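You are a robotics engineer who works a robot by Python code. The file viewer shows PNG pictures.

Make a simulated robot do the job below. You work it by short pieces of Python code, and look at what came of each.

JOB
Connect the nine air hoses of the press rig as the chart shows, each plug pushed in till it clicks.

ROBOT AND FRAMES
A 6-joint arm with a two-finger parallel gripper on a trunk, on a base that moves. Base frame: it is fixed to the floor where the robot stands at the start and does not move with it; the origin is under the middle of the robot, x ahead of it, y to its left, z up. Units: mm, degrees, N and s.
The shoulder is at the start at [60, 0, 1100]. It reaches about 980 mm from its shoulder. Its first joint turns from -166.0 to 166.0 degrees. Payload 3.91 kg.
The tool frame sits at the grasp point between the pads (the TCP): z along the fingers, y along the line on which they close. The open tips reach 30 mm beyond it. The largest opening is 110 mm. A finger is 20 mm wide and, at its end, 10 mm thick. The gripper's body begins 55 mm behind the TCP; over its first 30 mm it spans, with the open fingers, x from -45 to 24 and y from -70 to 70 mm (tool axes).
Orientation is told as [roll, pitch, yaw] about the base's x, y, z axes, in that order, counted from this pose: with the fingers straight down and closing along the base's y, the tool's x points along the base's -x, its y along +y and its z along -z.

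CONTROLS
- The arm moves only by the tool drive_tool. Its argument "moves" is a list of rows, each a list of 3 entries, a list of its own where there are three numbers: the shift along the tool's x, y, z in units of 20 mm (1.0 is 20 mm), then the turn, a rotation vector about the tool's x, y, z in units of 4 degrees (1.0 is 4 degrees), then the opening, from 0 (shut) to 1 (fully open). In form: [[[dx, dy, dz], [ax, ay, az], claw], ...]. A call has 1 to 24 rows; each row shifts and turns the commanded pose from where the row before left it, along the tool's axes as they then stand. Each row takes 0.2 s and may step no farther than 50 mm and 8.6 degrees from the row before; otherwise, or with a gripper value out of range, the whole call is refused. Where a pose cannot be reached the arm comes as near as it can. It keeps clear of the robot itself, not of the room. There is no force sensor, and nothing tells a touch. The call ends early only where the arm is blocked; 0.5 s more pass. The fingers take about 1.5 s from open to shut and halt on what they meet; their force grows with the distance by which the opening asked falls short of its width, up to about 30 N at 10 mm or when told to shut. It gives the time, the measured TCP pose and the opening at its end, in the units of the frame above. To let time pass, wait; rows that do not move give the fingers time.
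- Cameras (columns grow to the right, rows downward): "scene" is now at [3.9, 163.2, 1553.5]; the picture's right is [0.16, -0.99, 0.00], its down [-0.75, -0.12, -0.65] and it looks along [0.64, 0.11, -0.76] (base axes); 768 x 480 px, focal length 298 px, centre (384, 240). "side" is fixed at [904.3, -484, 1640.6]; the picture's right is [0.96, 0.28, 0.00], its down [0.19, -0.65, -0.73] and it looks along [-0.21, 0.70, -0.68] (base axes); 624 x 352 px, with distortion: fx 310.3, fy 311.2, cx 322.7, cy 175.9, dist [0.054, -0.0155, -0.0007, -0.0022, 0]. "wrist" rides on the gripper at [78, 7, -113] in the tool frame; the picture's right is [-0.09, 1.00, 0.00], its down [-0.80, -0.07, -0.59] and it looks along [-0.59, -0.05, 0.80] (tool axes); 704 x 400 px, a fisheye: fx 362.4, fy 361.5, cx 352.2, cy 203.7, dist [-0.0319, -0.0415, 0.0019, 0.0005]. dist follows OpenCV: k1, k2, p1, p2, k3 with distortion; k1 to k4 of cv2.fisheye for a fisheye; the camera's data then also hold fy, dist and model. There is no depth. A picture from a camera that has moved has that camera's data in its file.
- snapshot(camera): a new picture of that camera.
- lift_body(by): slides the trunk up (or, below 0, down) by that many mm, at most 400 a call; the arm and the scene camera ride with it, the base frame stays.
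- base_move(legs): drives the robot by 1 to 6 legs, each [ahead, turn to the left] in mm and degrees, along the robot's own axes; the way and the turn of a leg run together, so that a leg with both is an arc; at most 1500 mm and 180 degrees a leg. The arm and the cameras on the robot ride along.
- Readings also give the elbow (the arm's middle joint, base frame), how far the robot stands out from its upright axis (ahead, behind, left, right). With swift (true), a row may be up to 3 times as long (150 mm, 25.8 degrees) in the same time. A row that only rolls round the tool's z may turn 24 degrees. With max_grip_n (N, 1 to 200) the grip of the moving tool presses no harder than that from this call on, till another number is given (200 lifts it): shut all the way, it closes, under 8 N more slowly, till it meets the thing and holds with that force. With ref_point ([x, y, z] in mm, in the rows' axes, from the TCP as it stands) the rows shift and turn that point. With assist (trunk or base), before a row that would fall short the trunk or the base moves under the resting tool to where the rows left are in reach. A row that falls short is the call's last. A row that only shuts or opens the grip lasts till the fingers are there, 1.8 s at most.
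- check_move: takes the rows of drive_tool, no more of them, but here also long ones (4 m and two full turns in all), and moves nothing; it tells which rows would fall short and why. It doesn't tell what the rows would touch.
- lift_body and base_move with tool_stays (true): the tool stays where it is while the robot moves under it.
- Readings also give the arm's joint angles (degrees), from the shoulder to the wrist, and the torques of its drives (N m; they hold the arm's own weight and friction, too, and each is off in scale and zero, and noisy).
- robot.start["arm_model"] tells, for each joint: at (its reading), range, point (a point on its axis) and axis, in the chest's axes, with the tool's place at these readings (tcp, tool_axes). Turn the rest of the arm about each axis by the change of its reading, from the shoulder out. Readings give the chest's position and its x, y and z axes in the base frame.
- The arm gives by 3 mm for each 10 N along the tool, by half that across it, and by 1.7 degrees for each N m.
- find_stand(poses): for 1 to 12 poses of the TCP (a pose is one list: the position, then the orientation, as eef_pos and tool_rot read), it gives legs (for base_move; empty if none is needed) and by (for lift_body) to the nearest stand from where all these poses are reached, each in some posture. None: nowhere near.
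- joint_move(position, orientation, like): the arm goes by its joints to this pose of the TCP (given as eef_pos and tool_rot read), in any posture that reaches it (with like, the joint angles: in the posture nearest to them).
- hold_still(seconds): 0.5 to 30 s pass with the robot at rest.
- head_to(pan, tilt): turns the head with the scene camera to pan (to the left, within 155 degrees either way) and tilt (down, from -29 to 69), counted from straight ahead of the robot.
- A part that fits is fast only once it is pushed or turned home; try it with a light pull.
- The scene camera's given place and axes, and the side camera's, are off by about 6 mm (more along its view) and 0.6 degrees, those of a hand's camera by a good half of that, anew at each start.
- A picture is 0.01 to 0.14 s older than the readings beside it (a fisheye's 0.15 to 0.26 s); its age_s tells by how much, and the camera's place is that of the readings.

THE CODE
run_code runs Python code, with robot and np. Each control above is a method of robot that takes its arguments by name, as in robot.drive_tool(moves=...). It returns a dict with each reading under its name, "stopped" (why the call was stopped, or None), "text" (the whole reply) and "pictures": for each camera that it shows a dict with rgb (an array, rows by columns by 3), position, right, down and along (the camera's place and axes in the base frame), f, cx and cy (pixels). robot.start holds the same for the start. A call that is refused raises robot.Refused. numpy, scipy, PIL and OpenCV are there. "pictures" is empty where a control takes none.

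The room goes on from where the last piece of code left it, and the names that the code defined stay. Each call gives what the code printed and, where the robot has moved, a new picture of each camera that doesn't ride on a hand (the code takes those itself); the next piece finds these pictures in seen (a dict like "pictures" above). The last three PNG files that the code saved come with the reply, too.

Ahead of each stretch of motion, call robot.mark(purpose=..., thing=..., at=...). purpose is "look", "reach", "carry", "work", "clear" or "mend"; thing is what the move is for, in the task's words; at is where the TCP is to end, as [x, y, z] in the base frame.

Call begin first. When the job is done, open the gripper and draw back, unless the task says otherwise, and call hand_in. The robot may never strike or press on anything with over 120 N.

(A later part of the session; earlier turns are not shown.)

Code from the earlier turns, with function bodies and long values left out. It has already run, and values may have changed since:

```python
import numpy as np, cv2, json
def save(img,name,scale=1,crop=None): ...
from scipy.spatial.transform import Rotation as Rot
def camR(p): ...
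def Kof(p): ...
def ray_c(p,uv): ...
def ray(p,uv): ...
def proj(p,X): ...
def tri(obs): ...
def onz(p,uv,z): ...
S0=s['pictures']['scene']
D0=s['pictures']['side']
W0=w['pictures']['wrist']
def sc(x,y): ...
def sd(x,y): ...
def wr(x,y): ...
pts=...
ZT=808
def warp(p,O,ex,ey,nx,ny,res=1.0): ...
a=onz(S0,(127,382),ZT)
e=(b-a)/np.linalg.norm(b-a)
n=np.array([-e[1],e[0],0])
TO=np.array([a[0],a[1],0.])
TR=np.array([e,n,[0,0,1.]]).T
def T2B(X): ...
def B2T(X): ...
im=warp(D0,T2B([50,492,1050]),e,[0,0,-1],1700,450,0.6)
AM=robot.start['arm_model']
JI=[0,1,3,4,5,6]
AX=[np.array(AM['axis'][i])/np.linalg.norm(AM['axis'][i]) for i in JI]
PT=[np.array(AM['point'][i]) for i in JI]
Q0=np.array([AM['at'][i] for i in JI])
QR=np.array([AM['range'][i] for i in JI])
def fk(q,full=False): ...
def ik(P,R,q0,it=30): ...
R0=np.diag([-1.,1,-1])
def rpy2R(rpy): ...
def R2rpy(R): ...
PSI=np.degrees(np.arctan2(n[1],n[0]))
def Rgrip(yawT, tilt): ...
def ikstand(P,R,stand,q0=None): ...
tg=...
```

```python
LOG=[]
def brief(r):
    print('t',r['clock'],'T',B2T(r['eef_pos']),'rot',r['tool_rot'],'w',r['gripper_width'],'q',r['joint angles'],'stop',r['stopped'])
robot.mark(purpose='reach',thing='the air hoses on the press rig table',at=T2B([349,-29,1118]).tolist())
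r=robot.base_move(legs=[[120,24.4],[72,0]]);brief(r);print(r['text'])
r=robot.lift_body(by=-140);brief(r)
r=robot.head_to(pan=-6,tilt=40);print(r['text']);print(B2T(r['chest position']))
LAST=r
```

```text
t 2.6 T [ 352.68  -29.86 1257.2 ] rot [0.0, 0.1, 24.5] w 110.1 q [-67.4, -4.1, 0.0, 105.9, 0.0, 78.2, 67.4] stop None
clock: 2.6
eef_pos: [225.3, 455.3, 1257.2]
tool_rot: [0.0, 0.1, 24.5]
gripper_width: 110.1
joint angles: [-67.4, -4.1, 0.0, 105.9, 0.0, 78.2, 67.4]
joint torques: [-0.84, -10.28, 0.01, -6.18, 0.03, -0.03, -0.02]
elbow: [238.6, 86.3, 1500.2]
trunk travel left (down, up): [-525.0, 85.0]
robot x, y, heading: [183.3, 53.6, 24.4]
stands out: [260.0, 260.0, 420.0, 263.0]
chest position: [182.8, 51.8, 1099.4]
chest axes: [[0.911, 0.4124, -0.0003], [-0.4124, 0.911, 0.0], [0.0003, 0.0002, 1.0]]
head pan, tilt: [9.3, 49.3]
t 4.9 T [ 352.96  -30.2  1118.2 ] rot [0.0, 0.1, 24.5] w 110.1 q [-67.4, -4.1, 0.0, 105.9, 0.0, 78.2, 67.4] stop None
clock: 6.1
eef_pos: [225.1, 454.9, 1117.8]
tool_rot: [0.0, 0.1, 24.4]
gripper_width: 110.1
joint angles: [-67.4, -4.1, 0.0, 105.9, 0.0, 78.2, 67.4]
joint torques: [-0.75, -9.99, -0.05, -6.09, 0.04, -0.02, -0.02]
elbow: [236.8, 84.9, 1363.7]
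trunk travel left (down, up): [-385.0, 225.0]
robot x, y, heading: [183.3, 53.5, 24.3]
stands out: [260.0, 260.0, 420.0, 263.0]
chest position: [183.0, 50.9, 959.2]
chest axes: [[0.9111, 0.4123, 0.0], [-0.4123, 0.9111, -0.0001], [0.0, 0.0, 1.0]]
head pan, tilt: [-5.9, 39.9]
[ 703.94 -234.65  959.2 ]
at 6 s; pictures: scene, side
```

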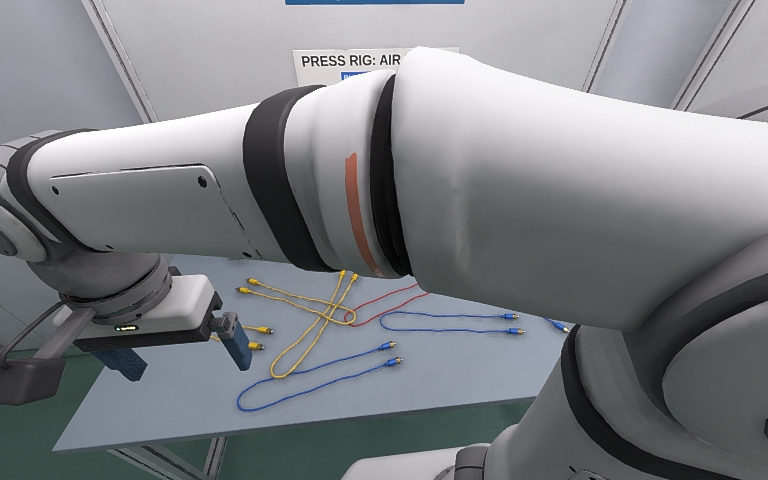

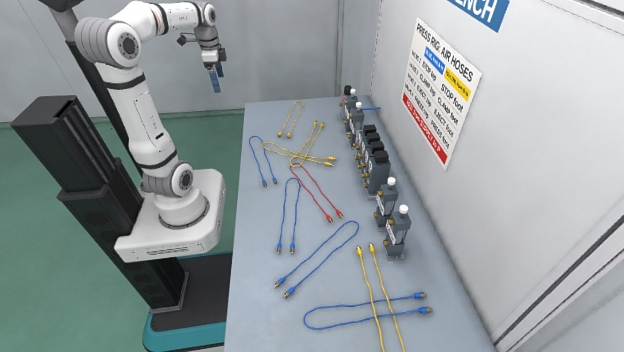

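```python
from scipy.interpolate import CubicSpline, PchipInterpolator
def Rw(yaw,tilt,roll=0):
    # roll: about the plug's own (forward) axis
    return Rot.from_euler('z',PSI+yaw,degrees=True).as_matrix()@Rot.from_euler('x',roll,degrees=True).as_matrix()@Rot.from_euler('y',-tilt,degrees=True).as_matrix()@R0
def R2w(R):
    M=Rot.from_euler('z',-PSI,degrees=True).as_matrix()@R@R0.T
    y,r_,t=Rot.from_matrix(M).as_euler('ZXY',degrees=True)
    return np.array([y,-t,r_])
def meas(r): return np.r_[B2T(r['eef_pos']),R2w(rpy2R(r['tool_rot']))]
CMD=meas(LAST);OPEN=110.
def pose(w): return T2B(w[:3]),Rw(*w[3:6])
def full(w):
    w=list(w); return np.array(w+[0]*(6-len(w)),float)
def plan(wps,vmax=45,amax=8.0,ease=True,start=None):
    W=np.array([CMD if start is None else start]+[full(w) for w in wps])
    def dist(a,b):
        ang=np.degrees(Rot.from_matrix(Rw(*a[3:]).T@Rw(*b[3:])).magnitude())
        ang=max(ang,abs(a[3]-b[3]))
        return max(np.linalg.norm(a[:3]-b[:3])/vmax,ang/amax)
    d=np.r_[0,np.cumsum([max(dist(a,b),1e-3) for a,b in zip(W[:-1],W[1:])])]
    f=PchipInterpolator(d,W) if len(W)>2 else (lambda t: W[0]+np.outer(np.atleast_1d(t)/d[-1],W[1]-W[0]))
    tt=np.linspace(0,d[-1],200);Q=f(tt)
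    L=np.r_[0,np.cumsum([dist(a,b) for a,b in zip(Q[:-1],Q[1:])])]
    if L[-1]<1e-6: return [W[-1]]
    N=max(1,int(np.ceil(L[-1])))
    wts=np.ones(N)
    if ease and L[-1]>1.2:
        N=max(1,int(np.ceil(L[-1]-1.3)));wts=np.r_[0.45,np.ones(N),0.6,0.25]
    sN=np.cumsum(wts)/wts.sum()*L[-1]
    out=list(f(np.interp(sN,L,tt)));out[-1]=W[-1]
    return out
def rows_of(path,opens,start=None):
    P,R=pose(CMD if start is None else start);rows=[]
    for w,o in zip(path,opens):
        P2,R2=pose(w)
        rows.append([(R.T@(P2-P)/20).tolist(),(np.degrees(Rot.from_matrix(R.T@R2).as_rotvec())/4).tolist(),float(np.clip(o/110,0,1))])
        P,R=P2,R2
    return rows
def simq(path,r=None):
    r=r or LAST
    Rc=np.array(r['chest axes']).T;c=np.array(r['chest position']);q=np.array(r['joint angles'])[JI];out=[];errs=[]
    for w in path:
        P,R=pose(w);q,er=ik(Rc.T@(P-c),Rc.T@R,q);out.append(q.copy());errs.append(er)
    return np.array(out),np.array(errs)
def okpath(path,verbose=False):
    Q,er=simq(path)
    Qa=np.vstack([np.array(LAST['joint angles'])[JI],Q])
    bad=(Q<QR[:,0]+1).any() or (Q>QR[:,1]-1).any() or er.max()>1
    if verbose or bad: print('rows',len(path),'qmin',Q.min(0),'qmax',Q.max(0),'dq',np.abs(np.diff(Qa,axis=0)).max(0),'err',er.max().round(1))
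    return not bad
def run(path,opens=None,quiet=False,check=True,**kw):
    global CMD,OPEN,LAST
    if opens is None: opens=[OPEN]*len(path)
    if check and not okpath(path): raise RuntimeError('path not ok')
    for i in range(0,len(path),24):
        r=robot.drive_tool(moves=rows_of(path[i:i+24],opens[i:i+24]),**kw)
        CMD=np.array(path[i:i+24][-1]);OPEN=opens[i:i+24][-1];LAST=r
        m=meas(r);m[3]=CMD[3]+(m[3]-CMD[3]+180)%360-180
        LOG.append((CMD.copy(),m,{k:v for k,v in r.items() if k not in('pictures',)}))
        if not quiet: print('t',r['clock'],'cmd',CMD,'meas-cmd',m-CMD,'w',r['gripper_width'],'tq',r['joint torques'])
        if r['stopped']:
            print('STOPPED',r['stopped'],r['text']);raise RuntimeError('stopped')
    return r
def go(wps,op=None,vmax=45,amax=8.0,ease=True,**kw):
    path=plan(wps,vmax,amax,ease)
    opens=[OPEN]*len(path) if op is None else [op]*len(path)
    return run(path,opens,**kw)
PICS={}
def snap(name,cam='wrist'):
    r=robot.snapshot(camera=cam);p=r['pictures'][cam];p['cmd']=CMD.copy();p['meas']=meas(r) if 'eef_pos' in r else meas(LAST);p['w']=r.get('gripper_width');PICS[name]=p;return p
def mark(purpose,thing,w): robot.mark(purpose=purpose,thing=thing,at=T2B(w[:3]).round(1).tolist())
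PICS['S0']=S0;PICS['D0']=D0;PICS['W0']=W0;PICS['S1']=seen['scene'];PICS['D1']=seen['side']
snap('W1')
A=[470,190,1040,-4,25]
pth=plan([A]);print(okpath(pth,True))
mark('reach','yellow hose, first plug',[505,385,842])
r=go([A]);print(r['text'])
p=snap('W2');save(p['rgb'],'c.png',2);print({k:v for k,v in p.items() if k!='rgb'})
```

```text
rows 8 qmin [-65.71  -5.6  107.1  -23.95  47.18  58.47] qmax [-40.71  -2.42 119.51  -1.59  76.7   66.31] dq [4.36 1.11 2.84 3.97 5.73 2.36] err 0.0
True
t 8.0 cmd [ 470.  190. 1040.   -4.   25.    0.] meas-cmd [ 1.69  1.26 -1.6   0.01  0.    0.18] w 110.1 tq [-1.02, -10.24, 0.0, -5.75, -0.17, -0.29, -0.02]
clock: 8.0
eef_pos: [475.8, 437.7, 1038.4]
tool_rot: [0.2, -25.0, 20.2]
gripper_width: 110.1
joint angles: [-40.2, -2.4, 0.0, 119.7, -23.8, 46.7, 58.4]
joint torques: [-1.02, -10.24, 0.0, -5.75, -0.17, -0.29, -0.02]
elbow: [243.2, 92.3, 1359.9]
joints allow a turn about the tool's z of: [110.0, -230.0]
trunk travel left (down, up): [-385.0, 225.0]
robot x, y, heading: [183.3, 53.5, 24.3]
stands out: [452.0, 260.0, 303.0, 263.0]
chest position: [183.0, 50.7, 959.2]
chest axes: [[0.9111, 0.4123, 0.0001], [-0.4123, 0.9111, 0.0002], [0.0, -0.0002, 1.0]]
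head pan, tilt: [-5.9, 39.9]
{'position': array([ 362.5,  402.6, 1108.1]), 'right': array([-0.27,  0.96,  0.04]), 'down': array([0.47, 0.1 , 0.88]), 'along': array([ 0.84,  0.25, -0.48]), 'f': 362.4, 'cx': 352.2, 'cy': 203.7, 'fy': 361.5, 'dist': array([-0.03, -0.04,  0.  ,  0.  ]), 'model': 'fisheye', 'age_s': 0.223, 'cmd': array([ 470.,  190., 1040.,   -4.,   25.,    0.]), 'meas': array([ 471.69,  191.26, 1038.4 ,   -3.99,   25.  ,    0.18]), 'w': None}
at 8 s; pictures: scene, side, c.png
```

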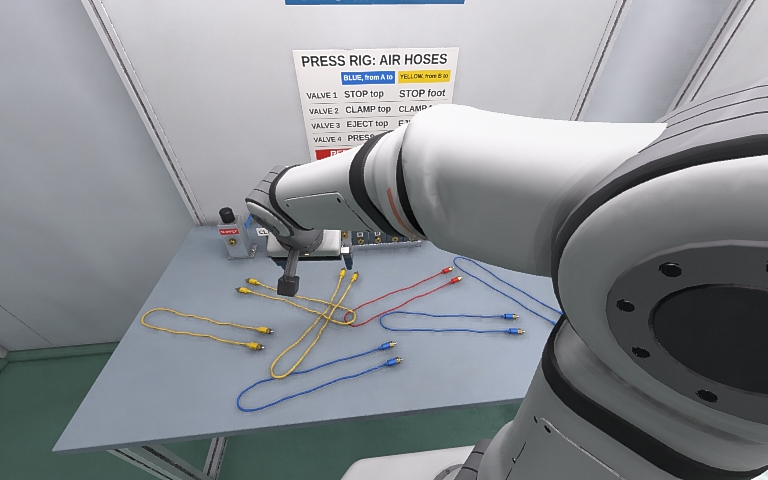

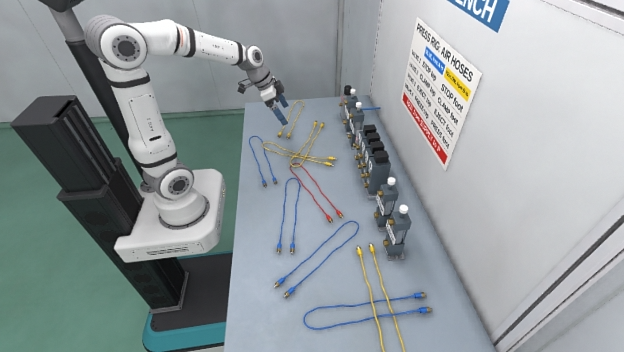

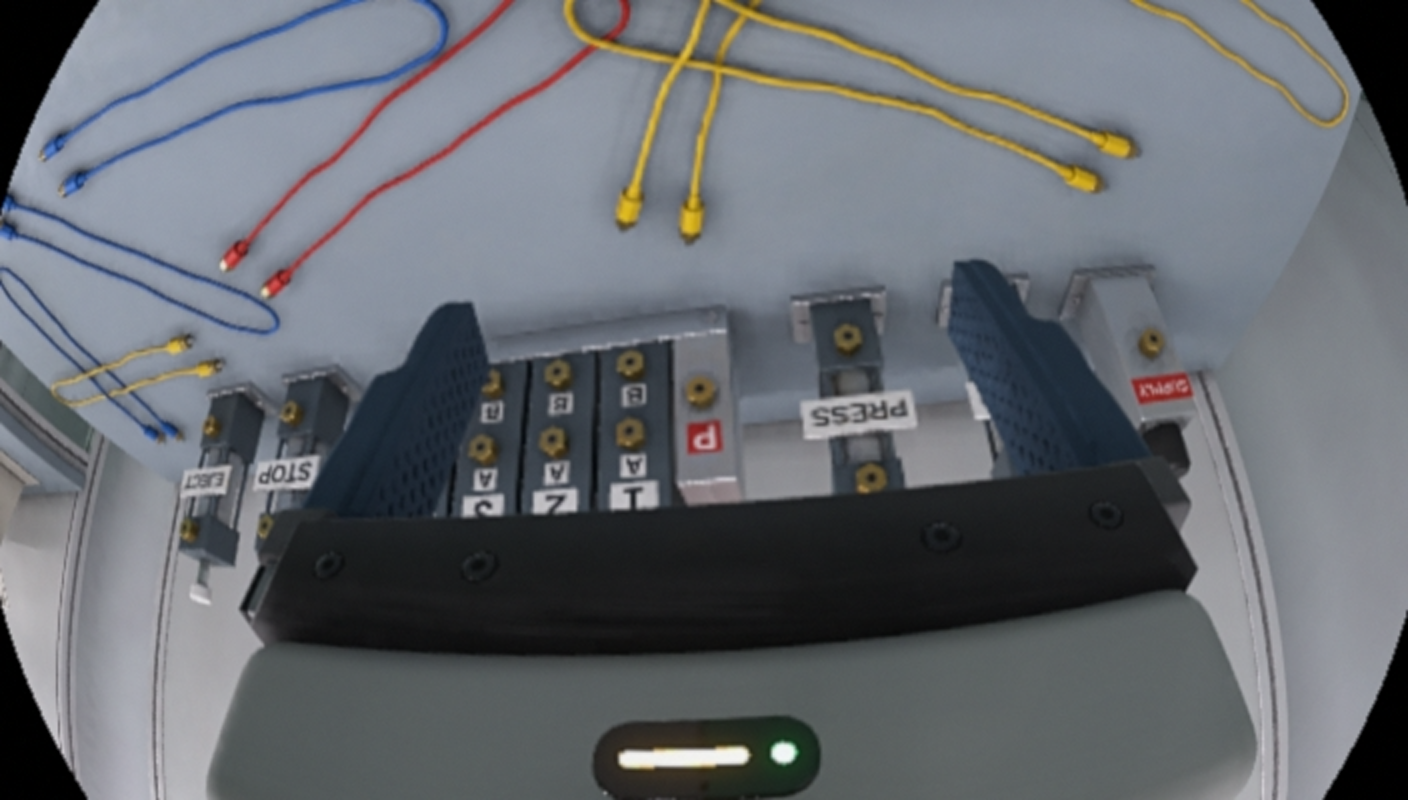

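```python
PICS['S2']=seen['scene'];PICS['D2']=seen['side']
r=robot.snapshot(camera='wrist');print(r.keys(),r['text'])
p2=r['pictures']['wrist']
print(p2['position'],PICS['W2']['position'],np.abs(p2['rgb'].astype(int)-PICS['W2']['rgb']).mean())
def rot180(im): return np.ascontiguousarray(im[::-1,::-1])
save(rot180(p2['rgb'][130:270,225:480]),'a.png',6)
save(rot180(p2['rgb'][0:135,260:420]),'b.png',7)
save(seen['scene']['rgb'],'c.png',5,(200,40,480,300))
```

```text
dict_keys(['stopped', 'text', 'taken', 'pictures']) taken
[ 362.5  402.6 1108.1] [ 362.5  402.6 1108.1] 6.1893607954545455
at 8 s; pictures: a.png, b.png, c.png
```

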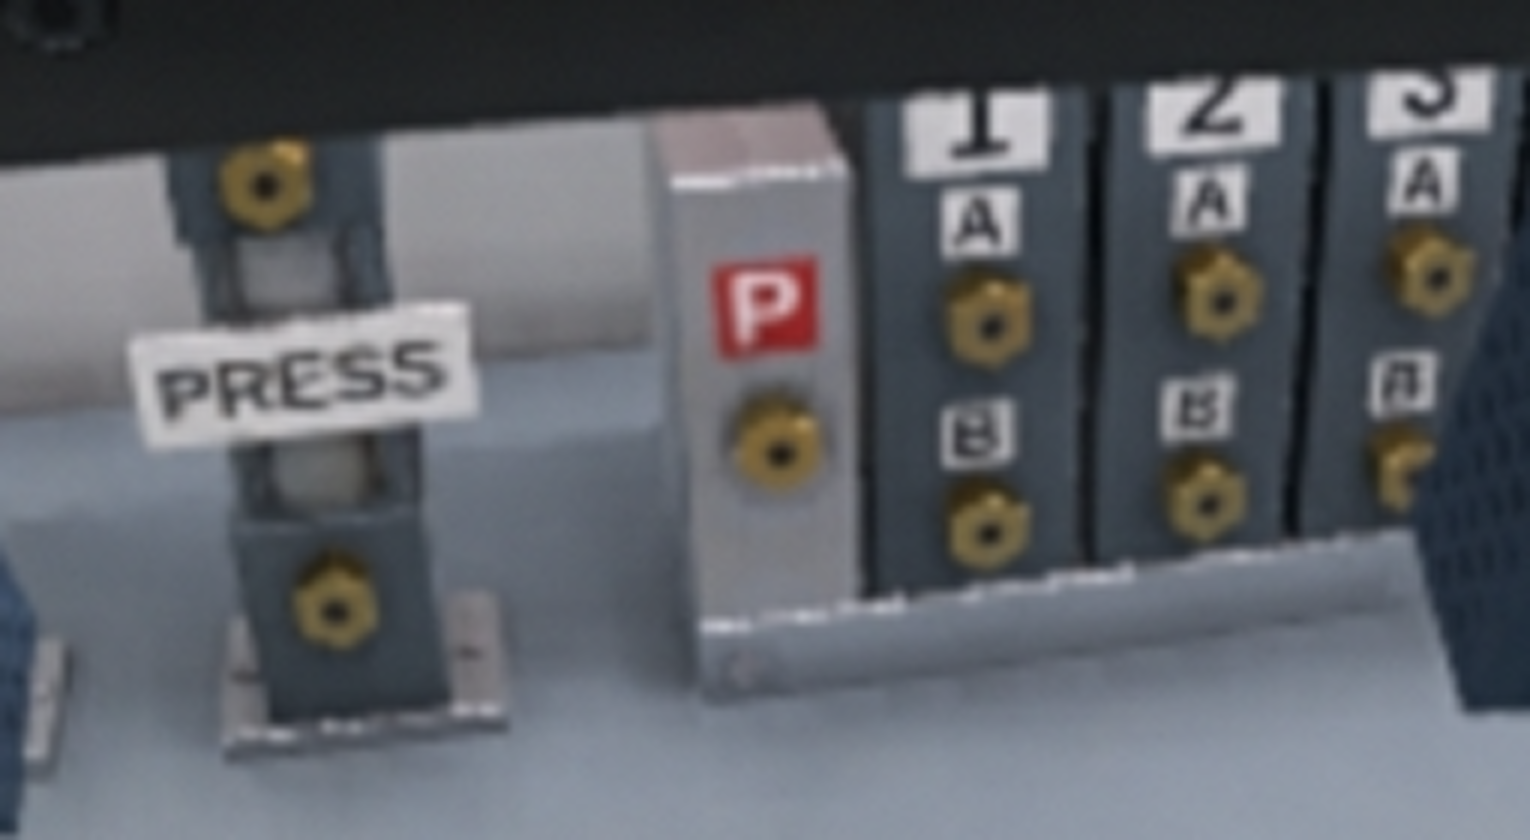

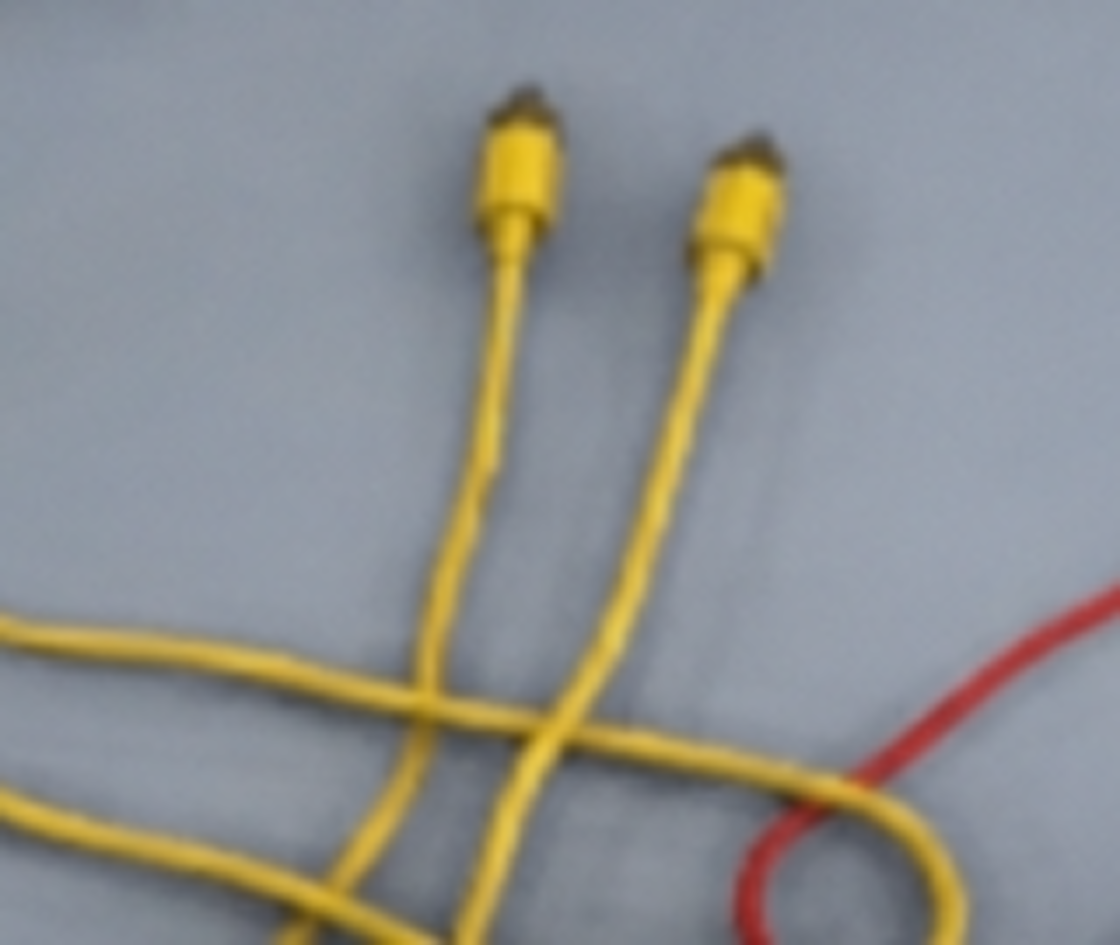

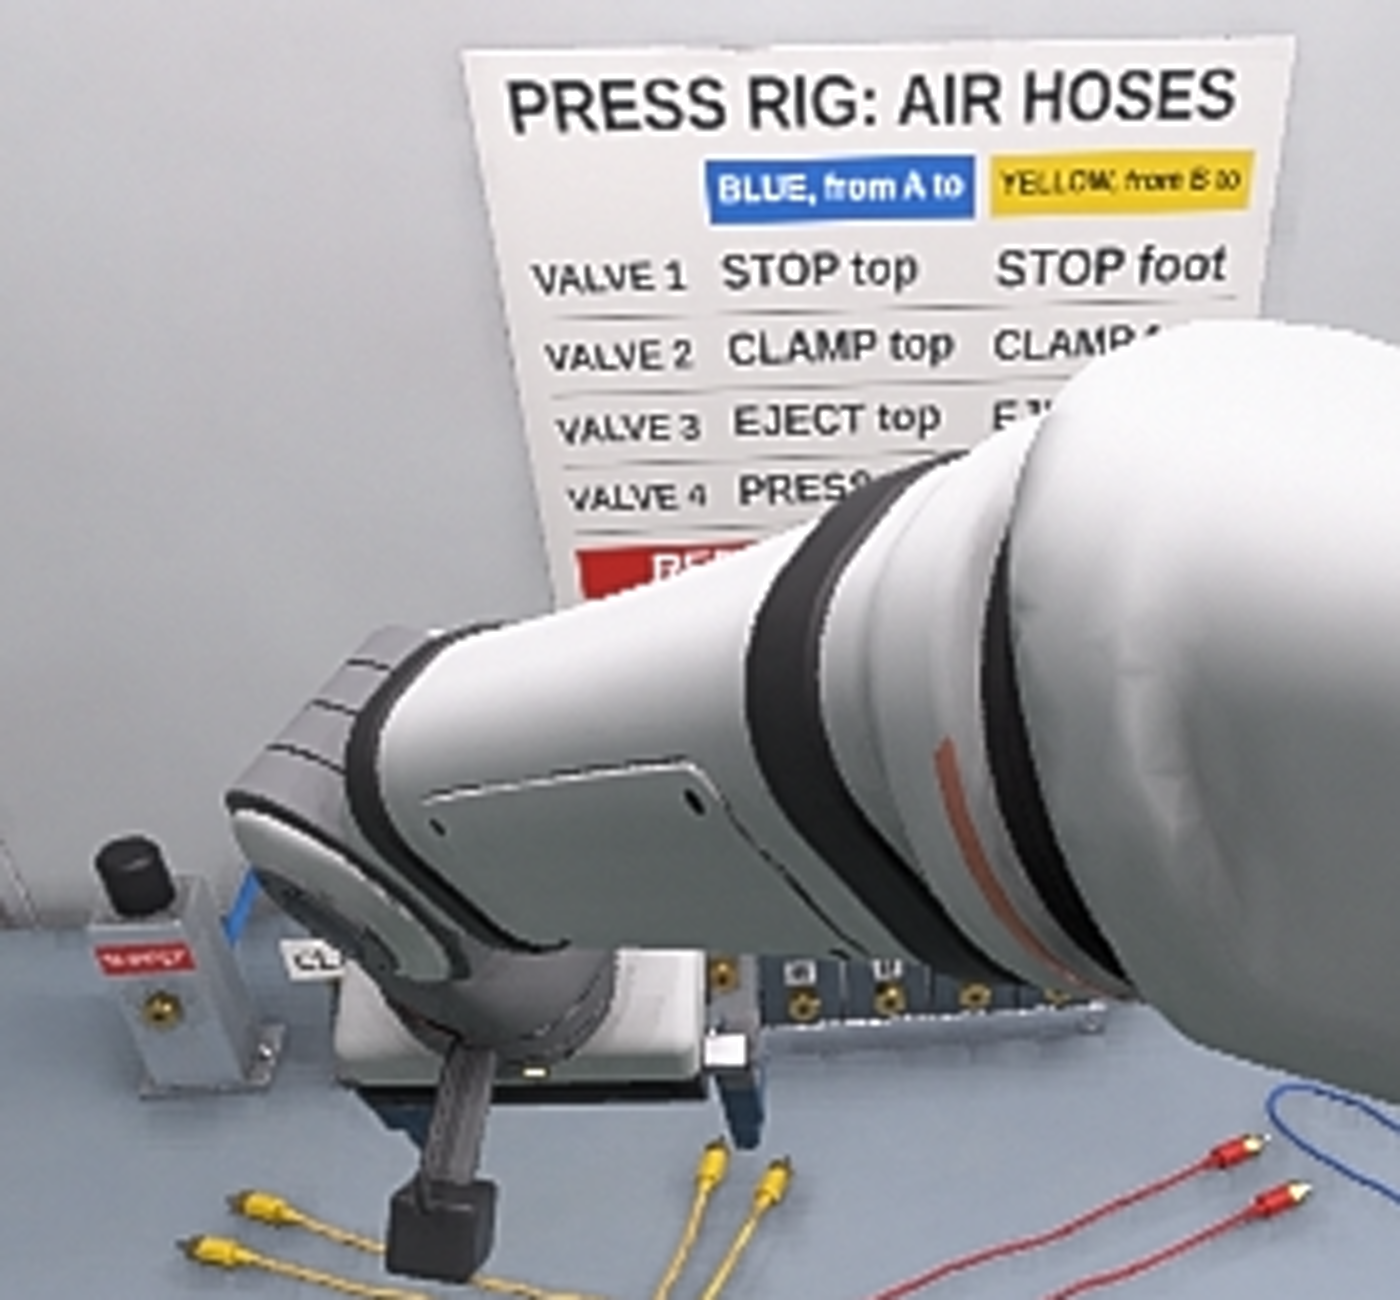

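```python
import time
def snapavg(cam='wrist',k=4):
    ps=[robot.snapshot(camera=cam)['pictures'][cam] for i in range(k)]
    return ps
ps=snapavg()
g=lambda p: cv2.cvtColor(p['rgb'],cv2.COLOR_RGB2GRAY).astype(np.float32)[0:250,230:480]
for q in [PICS['W2']]+ps: print(cv2.phaseCorrelate(g(p2),g(q)),q['rgb'].mean(),q['age_s'],np.abs(q['rgb'].astype(int)-p2['rgb']).mean(),q['position'])
ds=snapavg('side',6)
av=np.mean([q['rgb'].astype(float) for q in ds],0).round().astype(np.uint8)
save(av,'a.png',9,(335,115,425,270))
av=np.mean([q['rgb'].astype(float) for q in ps],0).round().astype(np.uint8)
save(rot180(av[150:310,70:230]),'b.png',7)
```

```text
((0.013409449043649602, -0.005872499443782431), 0.9784064624023437) 106.5416796875 0.223 6.1893607954545455 [ 362.5  402.6 1108.1]
((0.010130943211891008, -0.006032012203803561), 0.9770536614074707) 125.60028409090908 0.223 12.891890388257575 [ 362.5  402.6 1108.1]
((-0.003571526857811591, 0.0023177353474181928), 0.9790242631225586) 121.40510416666666 0.223 8.696987452651515 [ 362.5  402.6 1108.1]
((-0.006662252215392073, -0.01532135621059183), 0.979515498046875) 111.98833570075757 0.223 1.0206616950757577 [ 362.5  402.6 1108.1]
((-0.01052343325299887, -0.014718179191220315), 0.9780871616210938) 111.64985795454545 0.223 1.253381865530303 [ 362.5  402.6 1108.1]
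at 8 s; pictures: a.png, b.png
```

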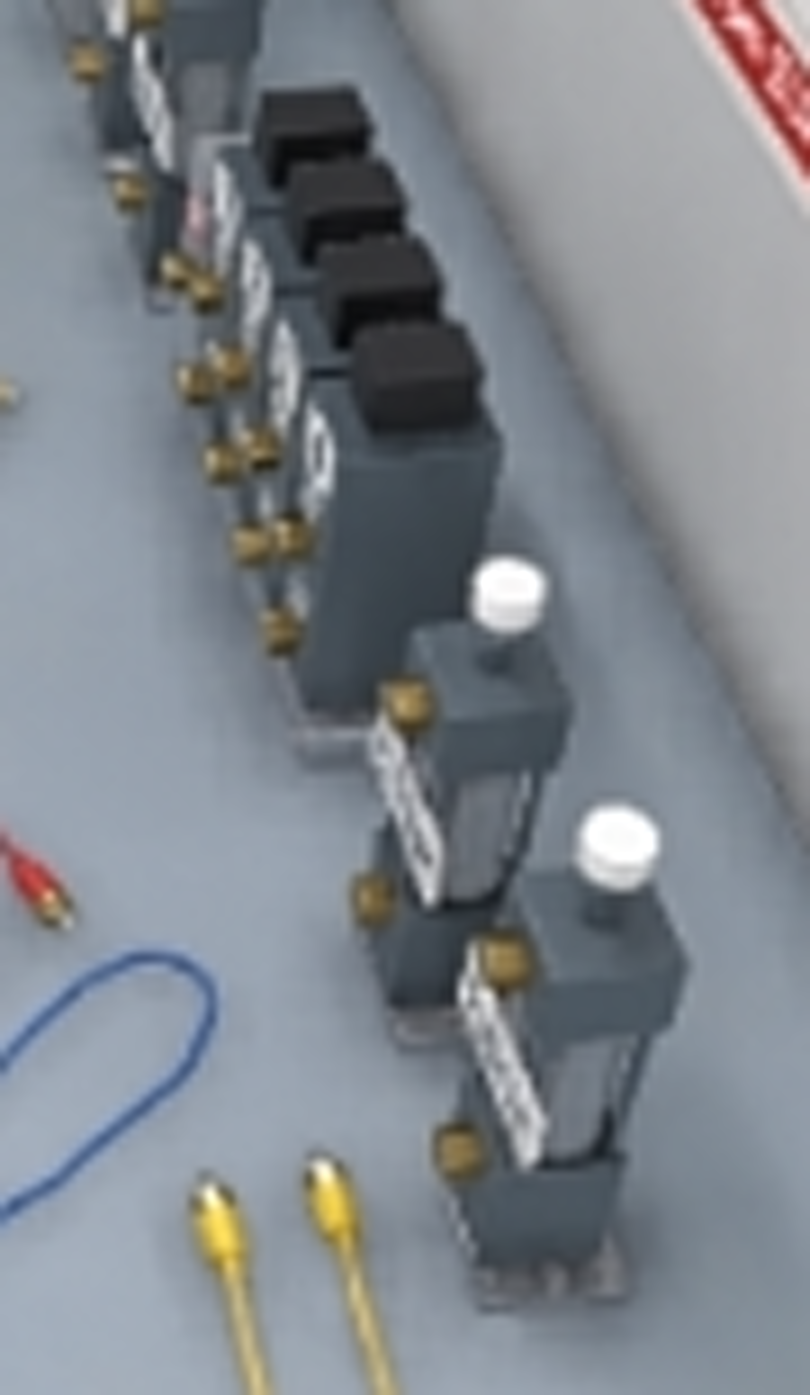

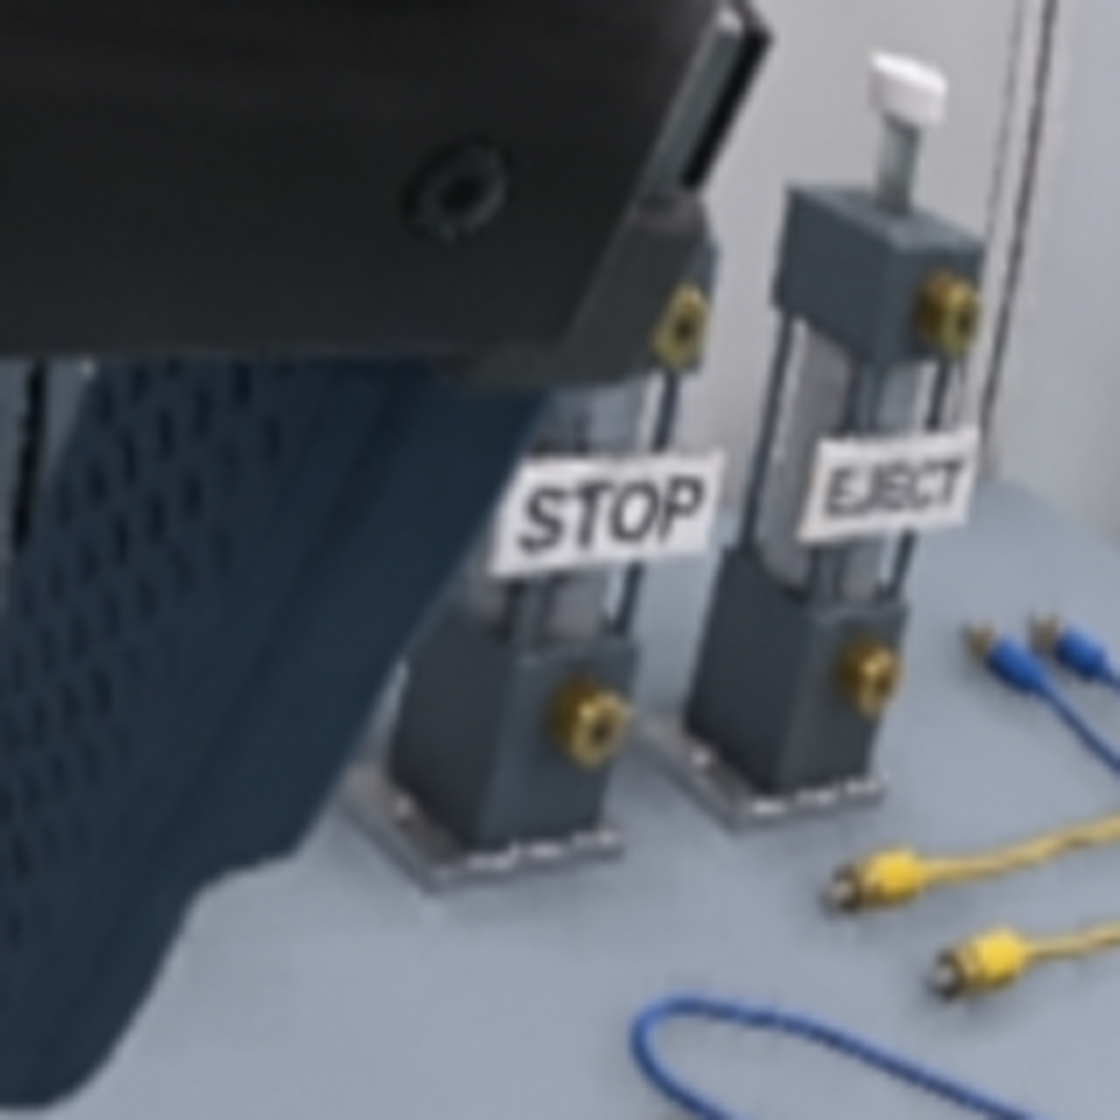

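```python
def snap(name,cam='wrist',k=3):
    ps=[robot.snapshot(camera=cam)['pictures'][cam] for i in range(k)]
    p=dict(ps[-1]);ims=[q['rgb'].astype(float) for q in ps];m=np.median([i.mean() for i in ims])
    p['rgb']=np.clip(np.mean([i*m/i.mean() for i in ims],0),0,255).round().astype(np.uint8)
    p['cmd']=CMD.copy();p['meas']=meas(LAST);p['w']=LAST['gripper_width'];p['eef']=np.array(LAST['eef_pos']);p['rot']=np.array(LAST['tool_rot']);PICS[name]=p;return p
p=snap('W2')
print(B2T(onz(p,wr(628,207),816)),B2T(onz(p,wr(692,218),816)),B2T(onz(p,wr(636,185),816)))
r=go([[528,305,935,-14,25]])
p=snap('W3');save(rot180(p['rgb']),'a.png',2)
save(rot180(p['rgb'][40:270,225:480]),'b.png',5)
```

```text
[533.03 359.43 816.  ] [498.96 376.03 816.  ] [524.73 343.24 816.  ]
t 9.7 cmd [528. 305. 935. -14.  25.   0.] meas-cmd [ 0.52 -0.6   0.   -0.19  0.1   0.18] w 110.1 tq [-1.05, -17.61, -0.04, -5.41, -0.14, -0.14, -0.01]
at 10 s; pictures: scene, side, a.png, b.png
```

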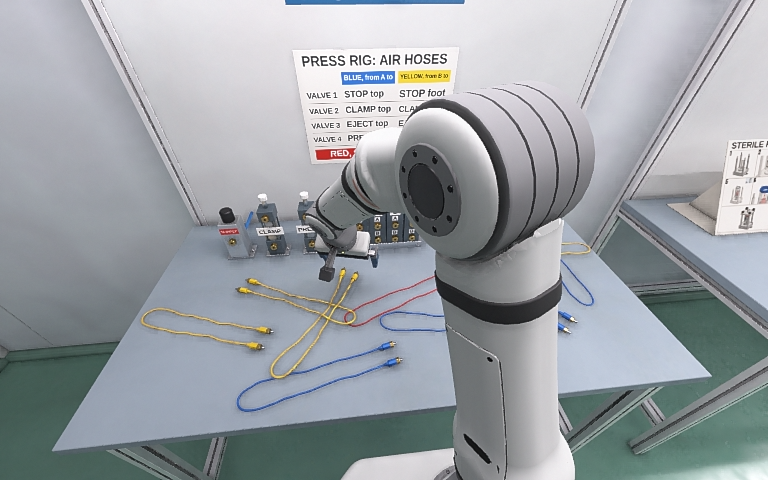

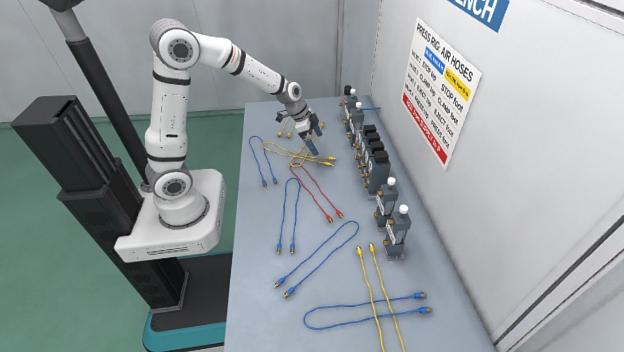

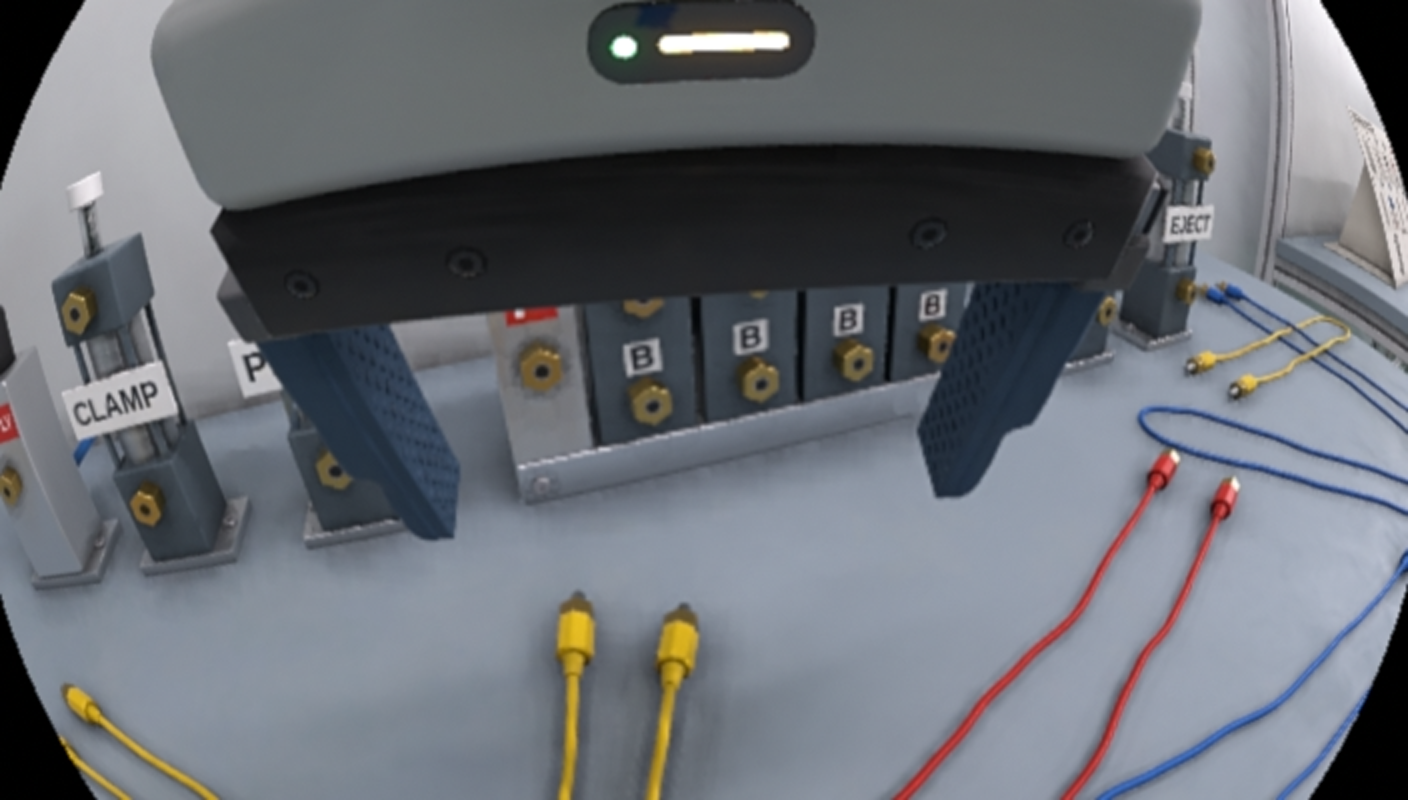

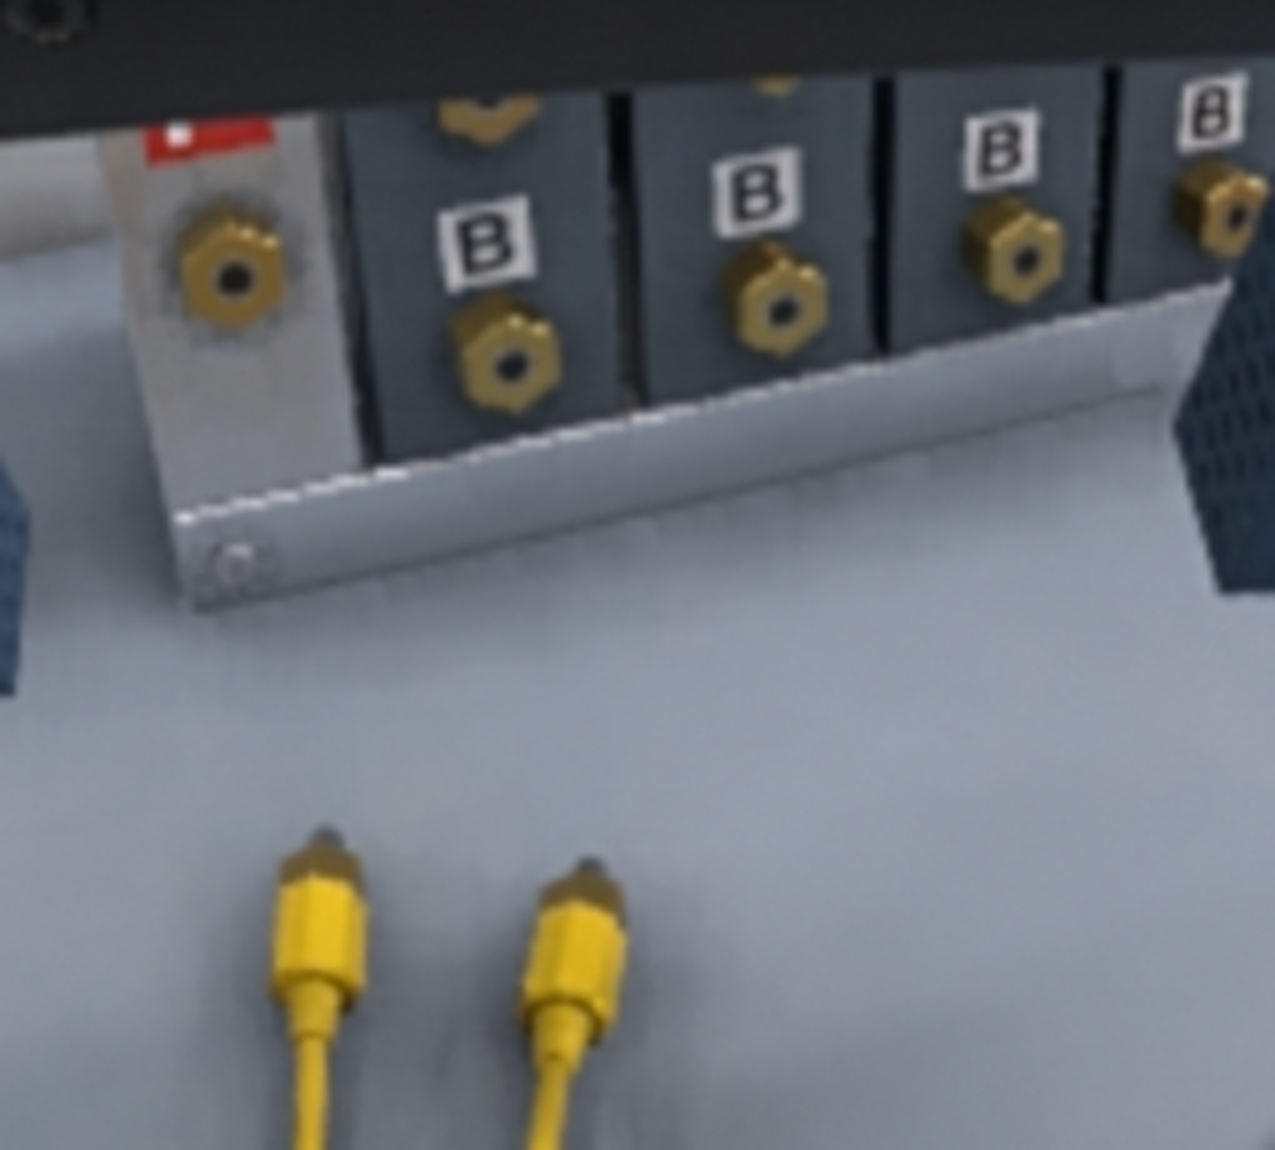

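```python
PICS['S3']=seen['scene'];PICS['D3']=seen['side']
def blob(p,uv,rad,it=6,search=0):
    im=p['rgb'][:,:,0].astype(float)
    H,W=im.shape;uv=np.array(uv,float)
    if search:
        sm=cv2.GaussianBlur(im,(0,0),rad*0.6)-cv2.GaussianBlur(im,(0,0),rad*1.5)
        x0,y0=int(round(uv[0])),int(round(uv[1]))
        sub=sm[max(0,y0-search):y0+search+1,max(0,x0-search):x0+search+1]
        j,i=np.unravel_index(sub.argmin(),sub.shape);uv=np.array([max(0,x0-search)+i,max(0,y0-search)+j],float)
    k=int(np.ceil(rad*2))+1
    for _ in range(it):
        x0,y0=int(round(uv[0])),int(round(uv[1]))
        ys,xs=np.mgrid[max(0,y0-k):min(H,y0+k+1),max(0,x0-k):min(W,x0+k+1)]
        v=im[ys,xs];d=np.hypot(xs-uv[0],ys-uv[1])
        ring=np.median(v[(d>rad*1.2)&(d<rad*1.8)]);lo=v[d<rad].min()
        wt=np.clip((lo+0.7*(ring-lo))-v,0,None)*np.clip(rad*1.4+0.5-d,0,1)
        if wt.sum()<=0: return None
        uv=np.array([(wt*xs).sum(),(wt*ys).sum()])/wt.sum()
    return uv
def ur(x,y): return np.array([703-((x+.5)/2-.5),399-((y+.5)/2-.5)])  # from a turned 2x picture
OBS={}
for k,q in {'1B':(629,363),'2B':(557,373),'1A':(629,432),'2A':(552,441),'3A':(480,448),'P':(699,390),'PRf':(847,336),'PRt':(870,477),'SUP':(1153,343),'STf':(288,411),'EJf':(209,426),'EJt':(185,529)}.items():
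    OBS[('W2',k)]=blob(PICS['W2'],wr(*q),2.0,search=2)
for k,q in {'1B':(653,406),'2B':(761,384),'3B':(858,363),'4B':(943,346),'P':(541,371),'PRf':(333,470),'CLf':(145,507),'CLt':(75,313),'STf':(1110,311)}.items():
    OBS[('W3',k)]=blob(PICS['W3'],ur(*q),2.8 if k[1:] in('B','') else 2.2,search=2)
for k in ['1B','2B','P','PRf','STf']:
    X,res=tri([(PICS[n_],OBS[(n_,k)]) for n_ in ['W2','W3']]);print(k,B2T(X),res)
def onv(p,uv,v):
    d=ray(p,uv)@TR;o=B2T(p['position']);return o+d*(v-o[1])/d[1]
for (n_,k),uv in OBS.items(): print(n_,k,uv,onv(PICS[n_],uv,462))
def crop_marks(p,uvs,half=14,scale=8,cols=6,flip=True):
    tiles=[]
    for name,uv in uvs:
        M=np.array([[scale,0,half*scale-uv[0]*scale],[0,scale,half*scale-uv[1]*scale]],float)
        t=cv2.warpAffine((p if not isinstance(p,list) else p[len(tiles)])['rgb'],M,(2*half*scale+1,2*half*scale+1),flags=cv2.INTER_CUBIC)
        if flip: t=rot180(t)
        cv2.drawMarker(t,(half*scale,half*scale),(255,0,0),cv2.MARKER_CROSS,9,1);cv2.putText(t,name,(2,14),0,0.5,(255,255,255),1)
        tiles.append(t)
    while len(tiles)%cols: tiles.append(np.zeros_like(tiles[0]))
    return np.vstack([np.hstack(tiles[i:i+cols]) for i in range(0,len(tiles),cols)])
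save(crop_marks([PICS[k[0]] for k in OBS],[(k[0]+k[1],v) for k,v in OBS.items()]),'a.png')
for n_ in ['W2','W3']:
    p=PICS[n_];R=rpy2R(p['rot']);print(R.T@(p['position']-p['eef']),np.round(R.T@camR(p),4).tolist())
```

```text
1B [574.51 538.12 803.82] [array([ 0.4, -0.1]), array([-0.5,  0.2])]
2B [629.15 516.45 817.54] [array([-1. , -0.6]), array([1.5, 0.6])]
P [513.54 491.9  861.02] [array([ 0.8, -0.8]), array([-1.1,  1.2])]
PRf [412.06 465.78 847.33] [array([ 0.4, -1.9]), array([-0.3,  2.8])]
STf [846.36 463.41 851.84] [array([-0.6, -1.7]), array([1. , 2.1])]
W2 1B [314.5  180.41] [555.78 462.   853.82]
W2 2B [277.9  185.26] [606.48 462.   854.35]
W2 1A [314.13 214.86] [555.61 462.   904.43]
W2 2A [275.47 219.03] [606.56 462.   904.79]
W2 3A [239.68 223.02] [657.35 462.   905.4 ]
W2 P [349.32 193.63] [510.57 462.   879.64]
W2 PRf [423.54 167.42] [413.42 462.   852.63]
W2 PRt [435.23 238.44] [412.89 462.   951.55]
W2 SUP [576.34 168.83] [195.6  462.   877.19]
W2 STf [143.65 204.78] [842.5  462.   856.15]
W2 EJf [106.32 211.52] [939.27 462.   858.12]
W2 EJt [ 91.69 263.37] [949.58 462.   955.05]
W3 1B [376.96 196.08] [556.43 462.   847.59]
W3 2B [322.79 207.08] [608.05 462.   847.76]
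W3 3B [274.1  217.29] [659.64 462.   848.23]
W3 4B [231.06 225.76] [712.3  462.   848.02]
W3 P [432.51 213.54] [510.55 462.   874.34]
W3 PRf [535.4  163.83] [412.01 462.   846.81]
W3 CLf [630.96 144.42] [301.05 462.   845.99]
W3 CLt [666.1  242.18] [300.75 462.   947.41]
W3 STf [149.22 243.28] [847.58 462.   849.38]
[  77.9     6.58 -113.21] [[-0.0879, -0.8012, -0.5919], [0.9961, -0.0697, -0.0536], [0.0017, -0.5943, 0.8042]]
[  78.12    5.68 -112.99] [[-0.0887, -0.8, -0.5934], [0.9961, -0.0718, -0.0521], [-0.0009, -0.5956, 0.8033]]
at 10 s; pictures: a.png
```

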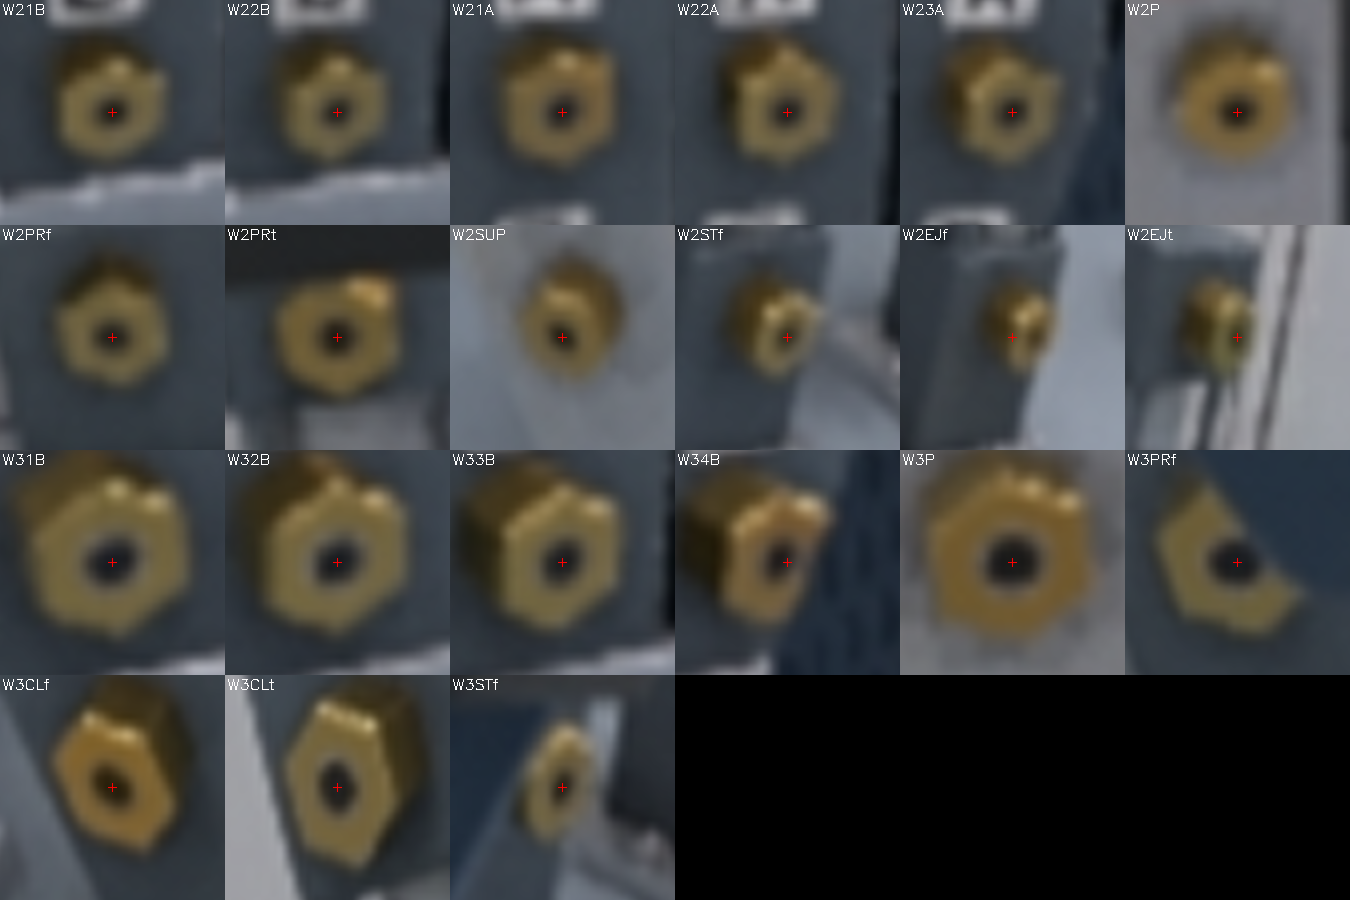

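```python
print(LAST['clock'],meas(LAST))
r=robot.hold_still(seconds=0.5);LAST=r;print(r['clock'],meas(r)-CMD,r['joint angles'],r['joint torques'])
p=snap('W3b')
for k in ['1B','2B','3B','P','CLf','CLt']:
    OBS[('W3b',k)]=blob(p,OBS[('W3',k)],2.8 if k[1:] in('B','') else 2.2,search=2);print(k,OBS[('W3b',k)]-OBS[('W3',k)],onv(p,OBS[('W3b',k)],462))
print(p['position'],PICS['W3']['position'],p['age_s'])
R=rpy2R(p['rot']);print(R.T@(p['position']-p['eef']),np.round(R.T@camR(p),4).tolist())
```

```text
9.7 [528.52 304.4  935.   -14.19  25.1    0.18]
10.2 [ 0.48 -0.69  0.2  -0.19  0.1   0.18] [-26.3, 14.7, 0.0, 116.7, -30.6, 32.6, 64.3] [-0.67, -17.13, -0.01, -5.22, -0.12, -0.18, -0.03]
1B [-0.48 -0.69] [556.75 462.   847.09]
2B [-0.45 -0.5 ] [608.44 462.   847.42]
3B [-0.23 -0.78] [659.92 462.   847.58]
P [-0.45 -0.89] [510.75 462.   873.73]
CLf [-0.43 -0.66] [301.11 462.   845.48]
CLt [-0.37 -0.66] [300.9  462.   947.02]
[ 484.4  417.  1004.4] [ 484.5  417.  1004.2] 0.222
[  78.12    5.68 -112.99] [[-0.0887, -0.7998, -0.5936], [0.9961, -0.0719, -0.052], [-0.0011, -0.5959, 0.8031]]
at 10 s; pictures: scene, side
```

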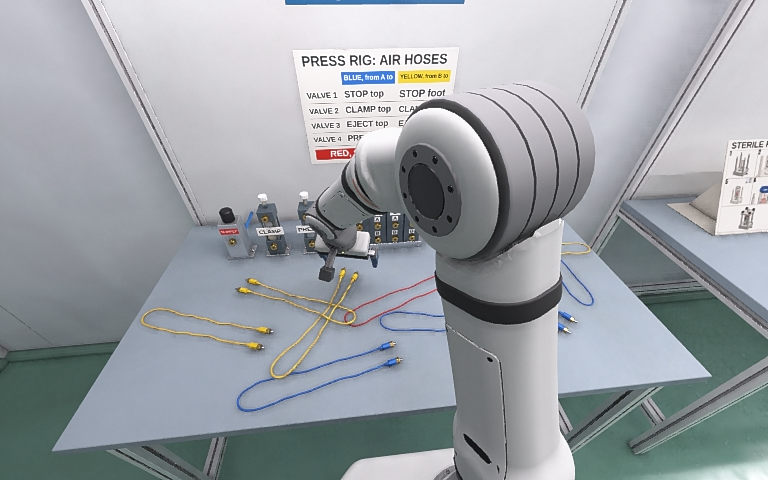

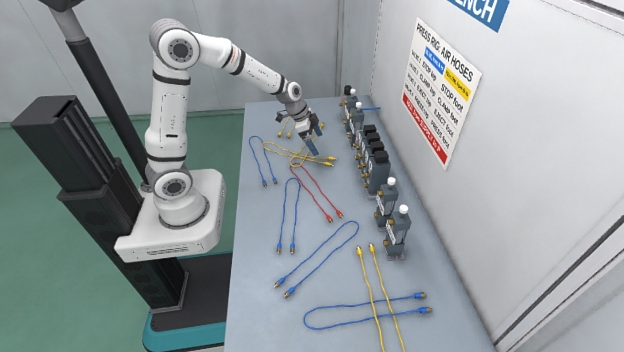

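```python
for n_ in ['W1','W2','W3','W3b']:
    p=PICS[n_];P,R=pose(p['cmd']);print(n_,R.T@(p['position']-P),np.round(R.T@camR(p),4).tolist())
def grid_crop(p,x0,y0,x1,y1,scale,step=10,gamma=1.0,img=None):
    im=(p['rgb'] if img is None else img)[y0:y1,x0:x1]
    im=(255*(im/255.)**gamma).astype(np.uint8)
    t=cv2.resize(im,None,fx=scale,fy=scale,interpolation=cv2.INTER_CUBIC)
    for x in range(-(-x0//step)*step,x1,step):
        X=int((x-x0+.5)*scale);cv2.line(t,(X,0),(X,8),(255,0,0),1);cv2.putText(t,str(x),(X-12,20),0,0.4,(255,0,0),1)
    for y in range(-(-y0//step)*step,y1,step):
        Y=int((y-y0+.5)*scale);cv2.line(t,(0,Y),(8,Y),(255,0,0),1);cv2.putText(t,str(y),(10,Y+4),0,0.4,(255,0,0),1)
    return t
p=PICS['W3b']
save(np.hstack([grid_crop(p,150,135,260,265,7,gamma=0.6),grid_crop(p,465,115,575,245,7,gamma=0.6)]),'a.png')
save(grid_crop(p,345,40,435,112,15),'b.png')
```

```text
W1 [  78.35    6.35 -113.36] [[-0.0873, -0.7998, -0.5939], [0.9962, -0.0697, -0.0526], [0.0007, -0.5962, 0.8028]]
W2 [  77.32    4.73 -111.19] [[-0.0891, -0.8011, -0.5918], [0.996, -0.0724, -0.0519], [-0.0012, -0.5941, 0.8044]]
W3 [  78.7     5.2  -113.05] [[-0.093, -0.7987, -0.5945], [0.9957, -0.0761, -0.0534], [-0.0026, -0.5969, 0.8023]]
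W3b [  78.71    5.22 -113.28] [[-0.093, -0.7985, -0.5948], [0.9957, -0.0762, -0.0533], [-0.0028, -0.5972, 0.8021]]
at 10 s; pictures: a.png, b.png
```

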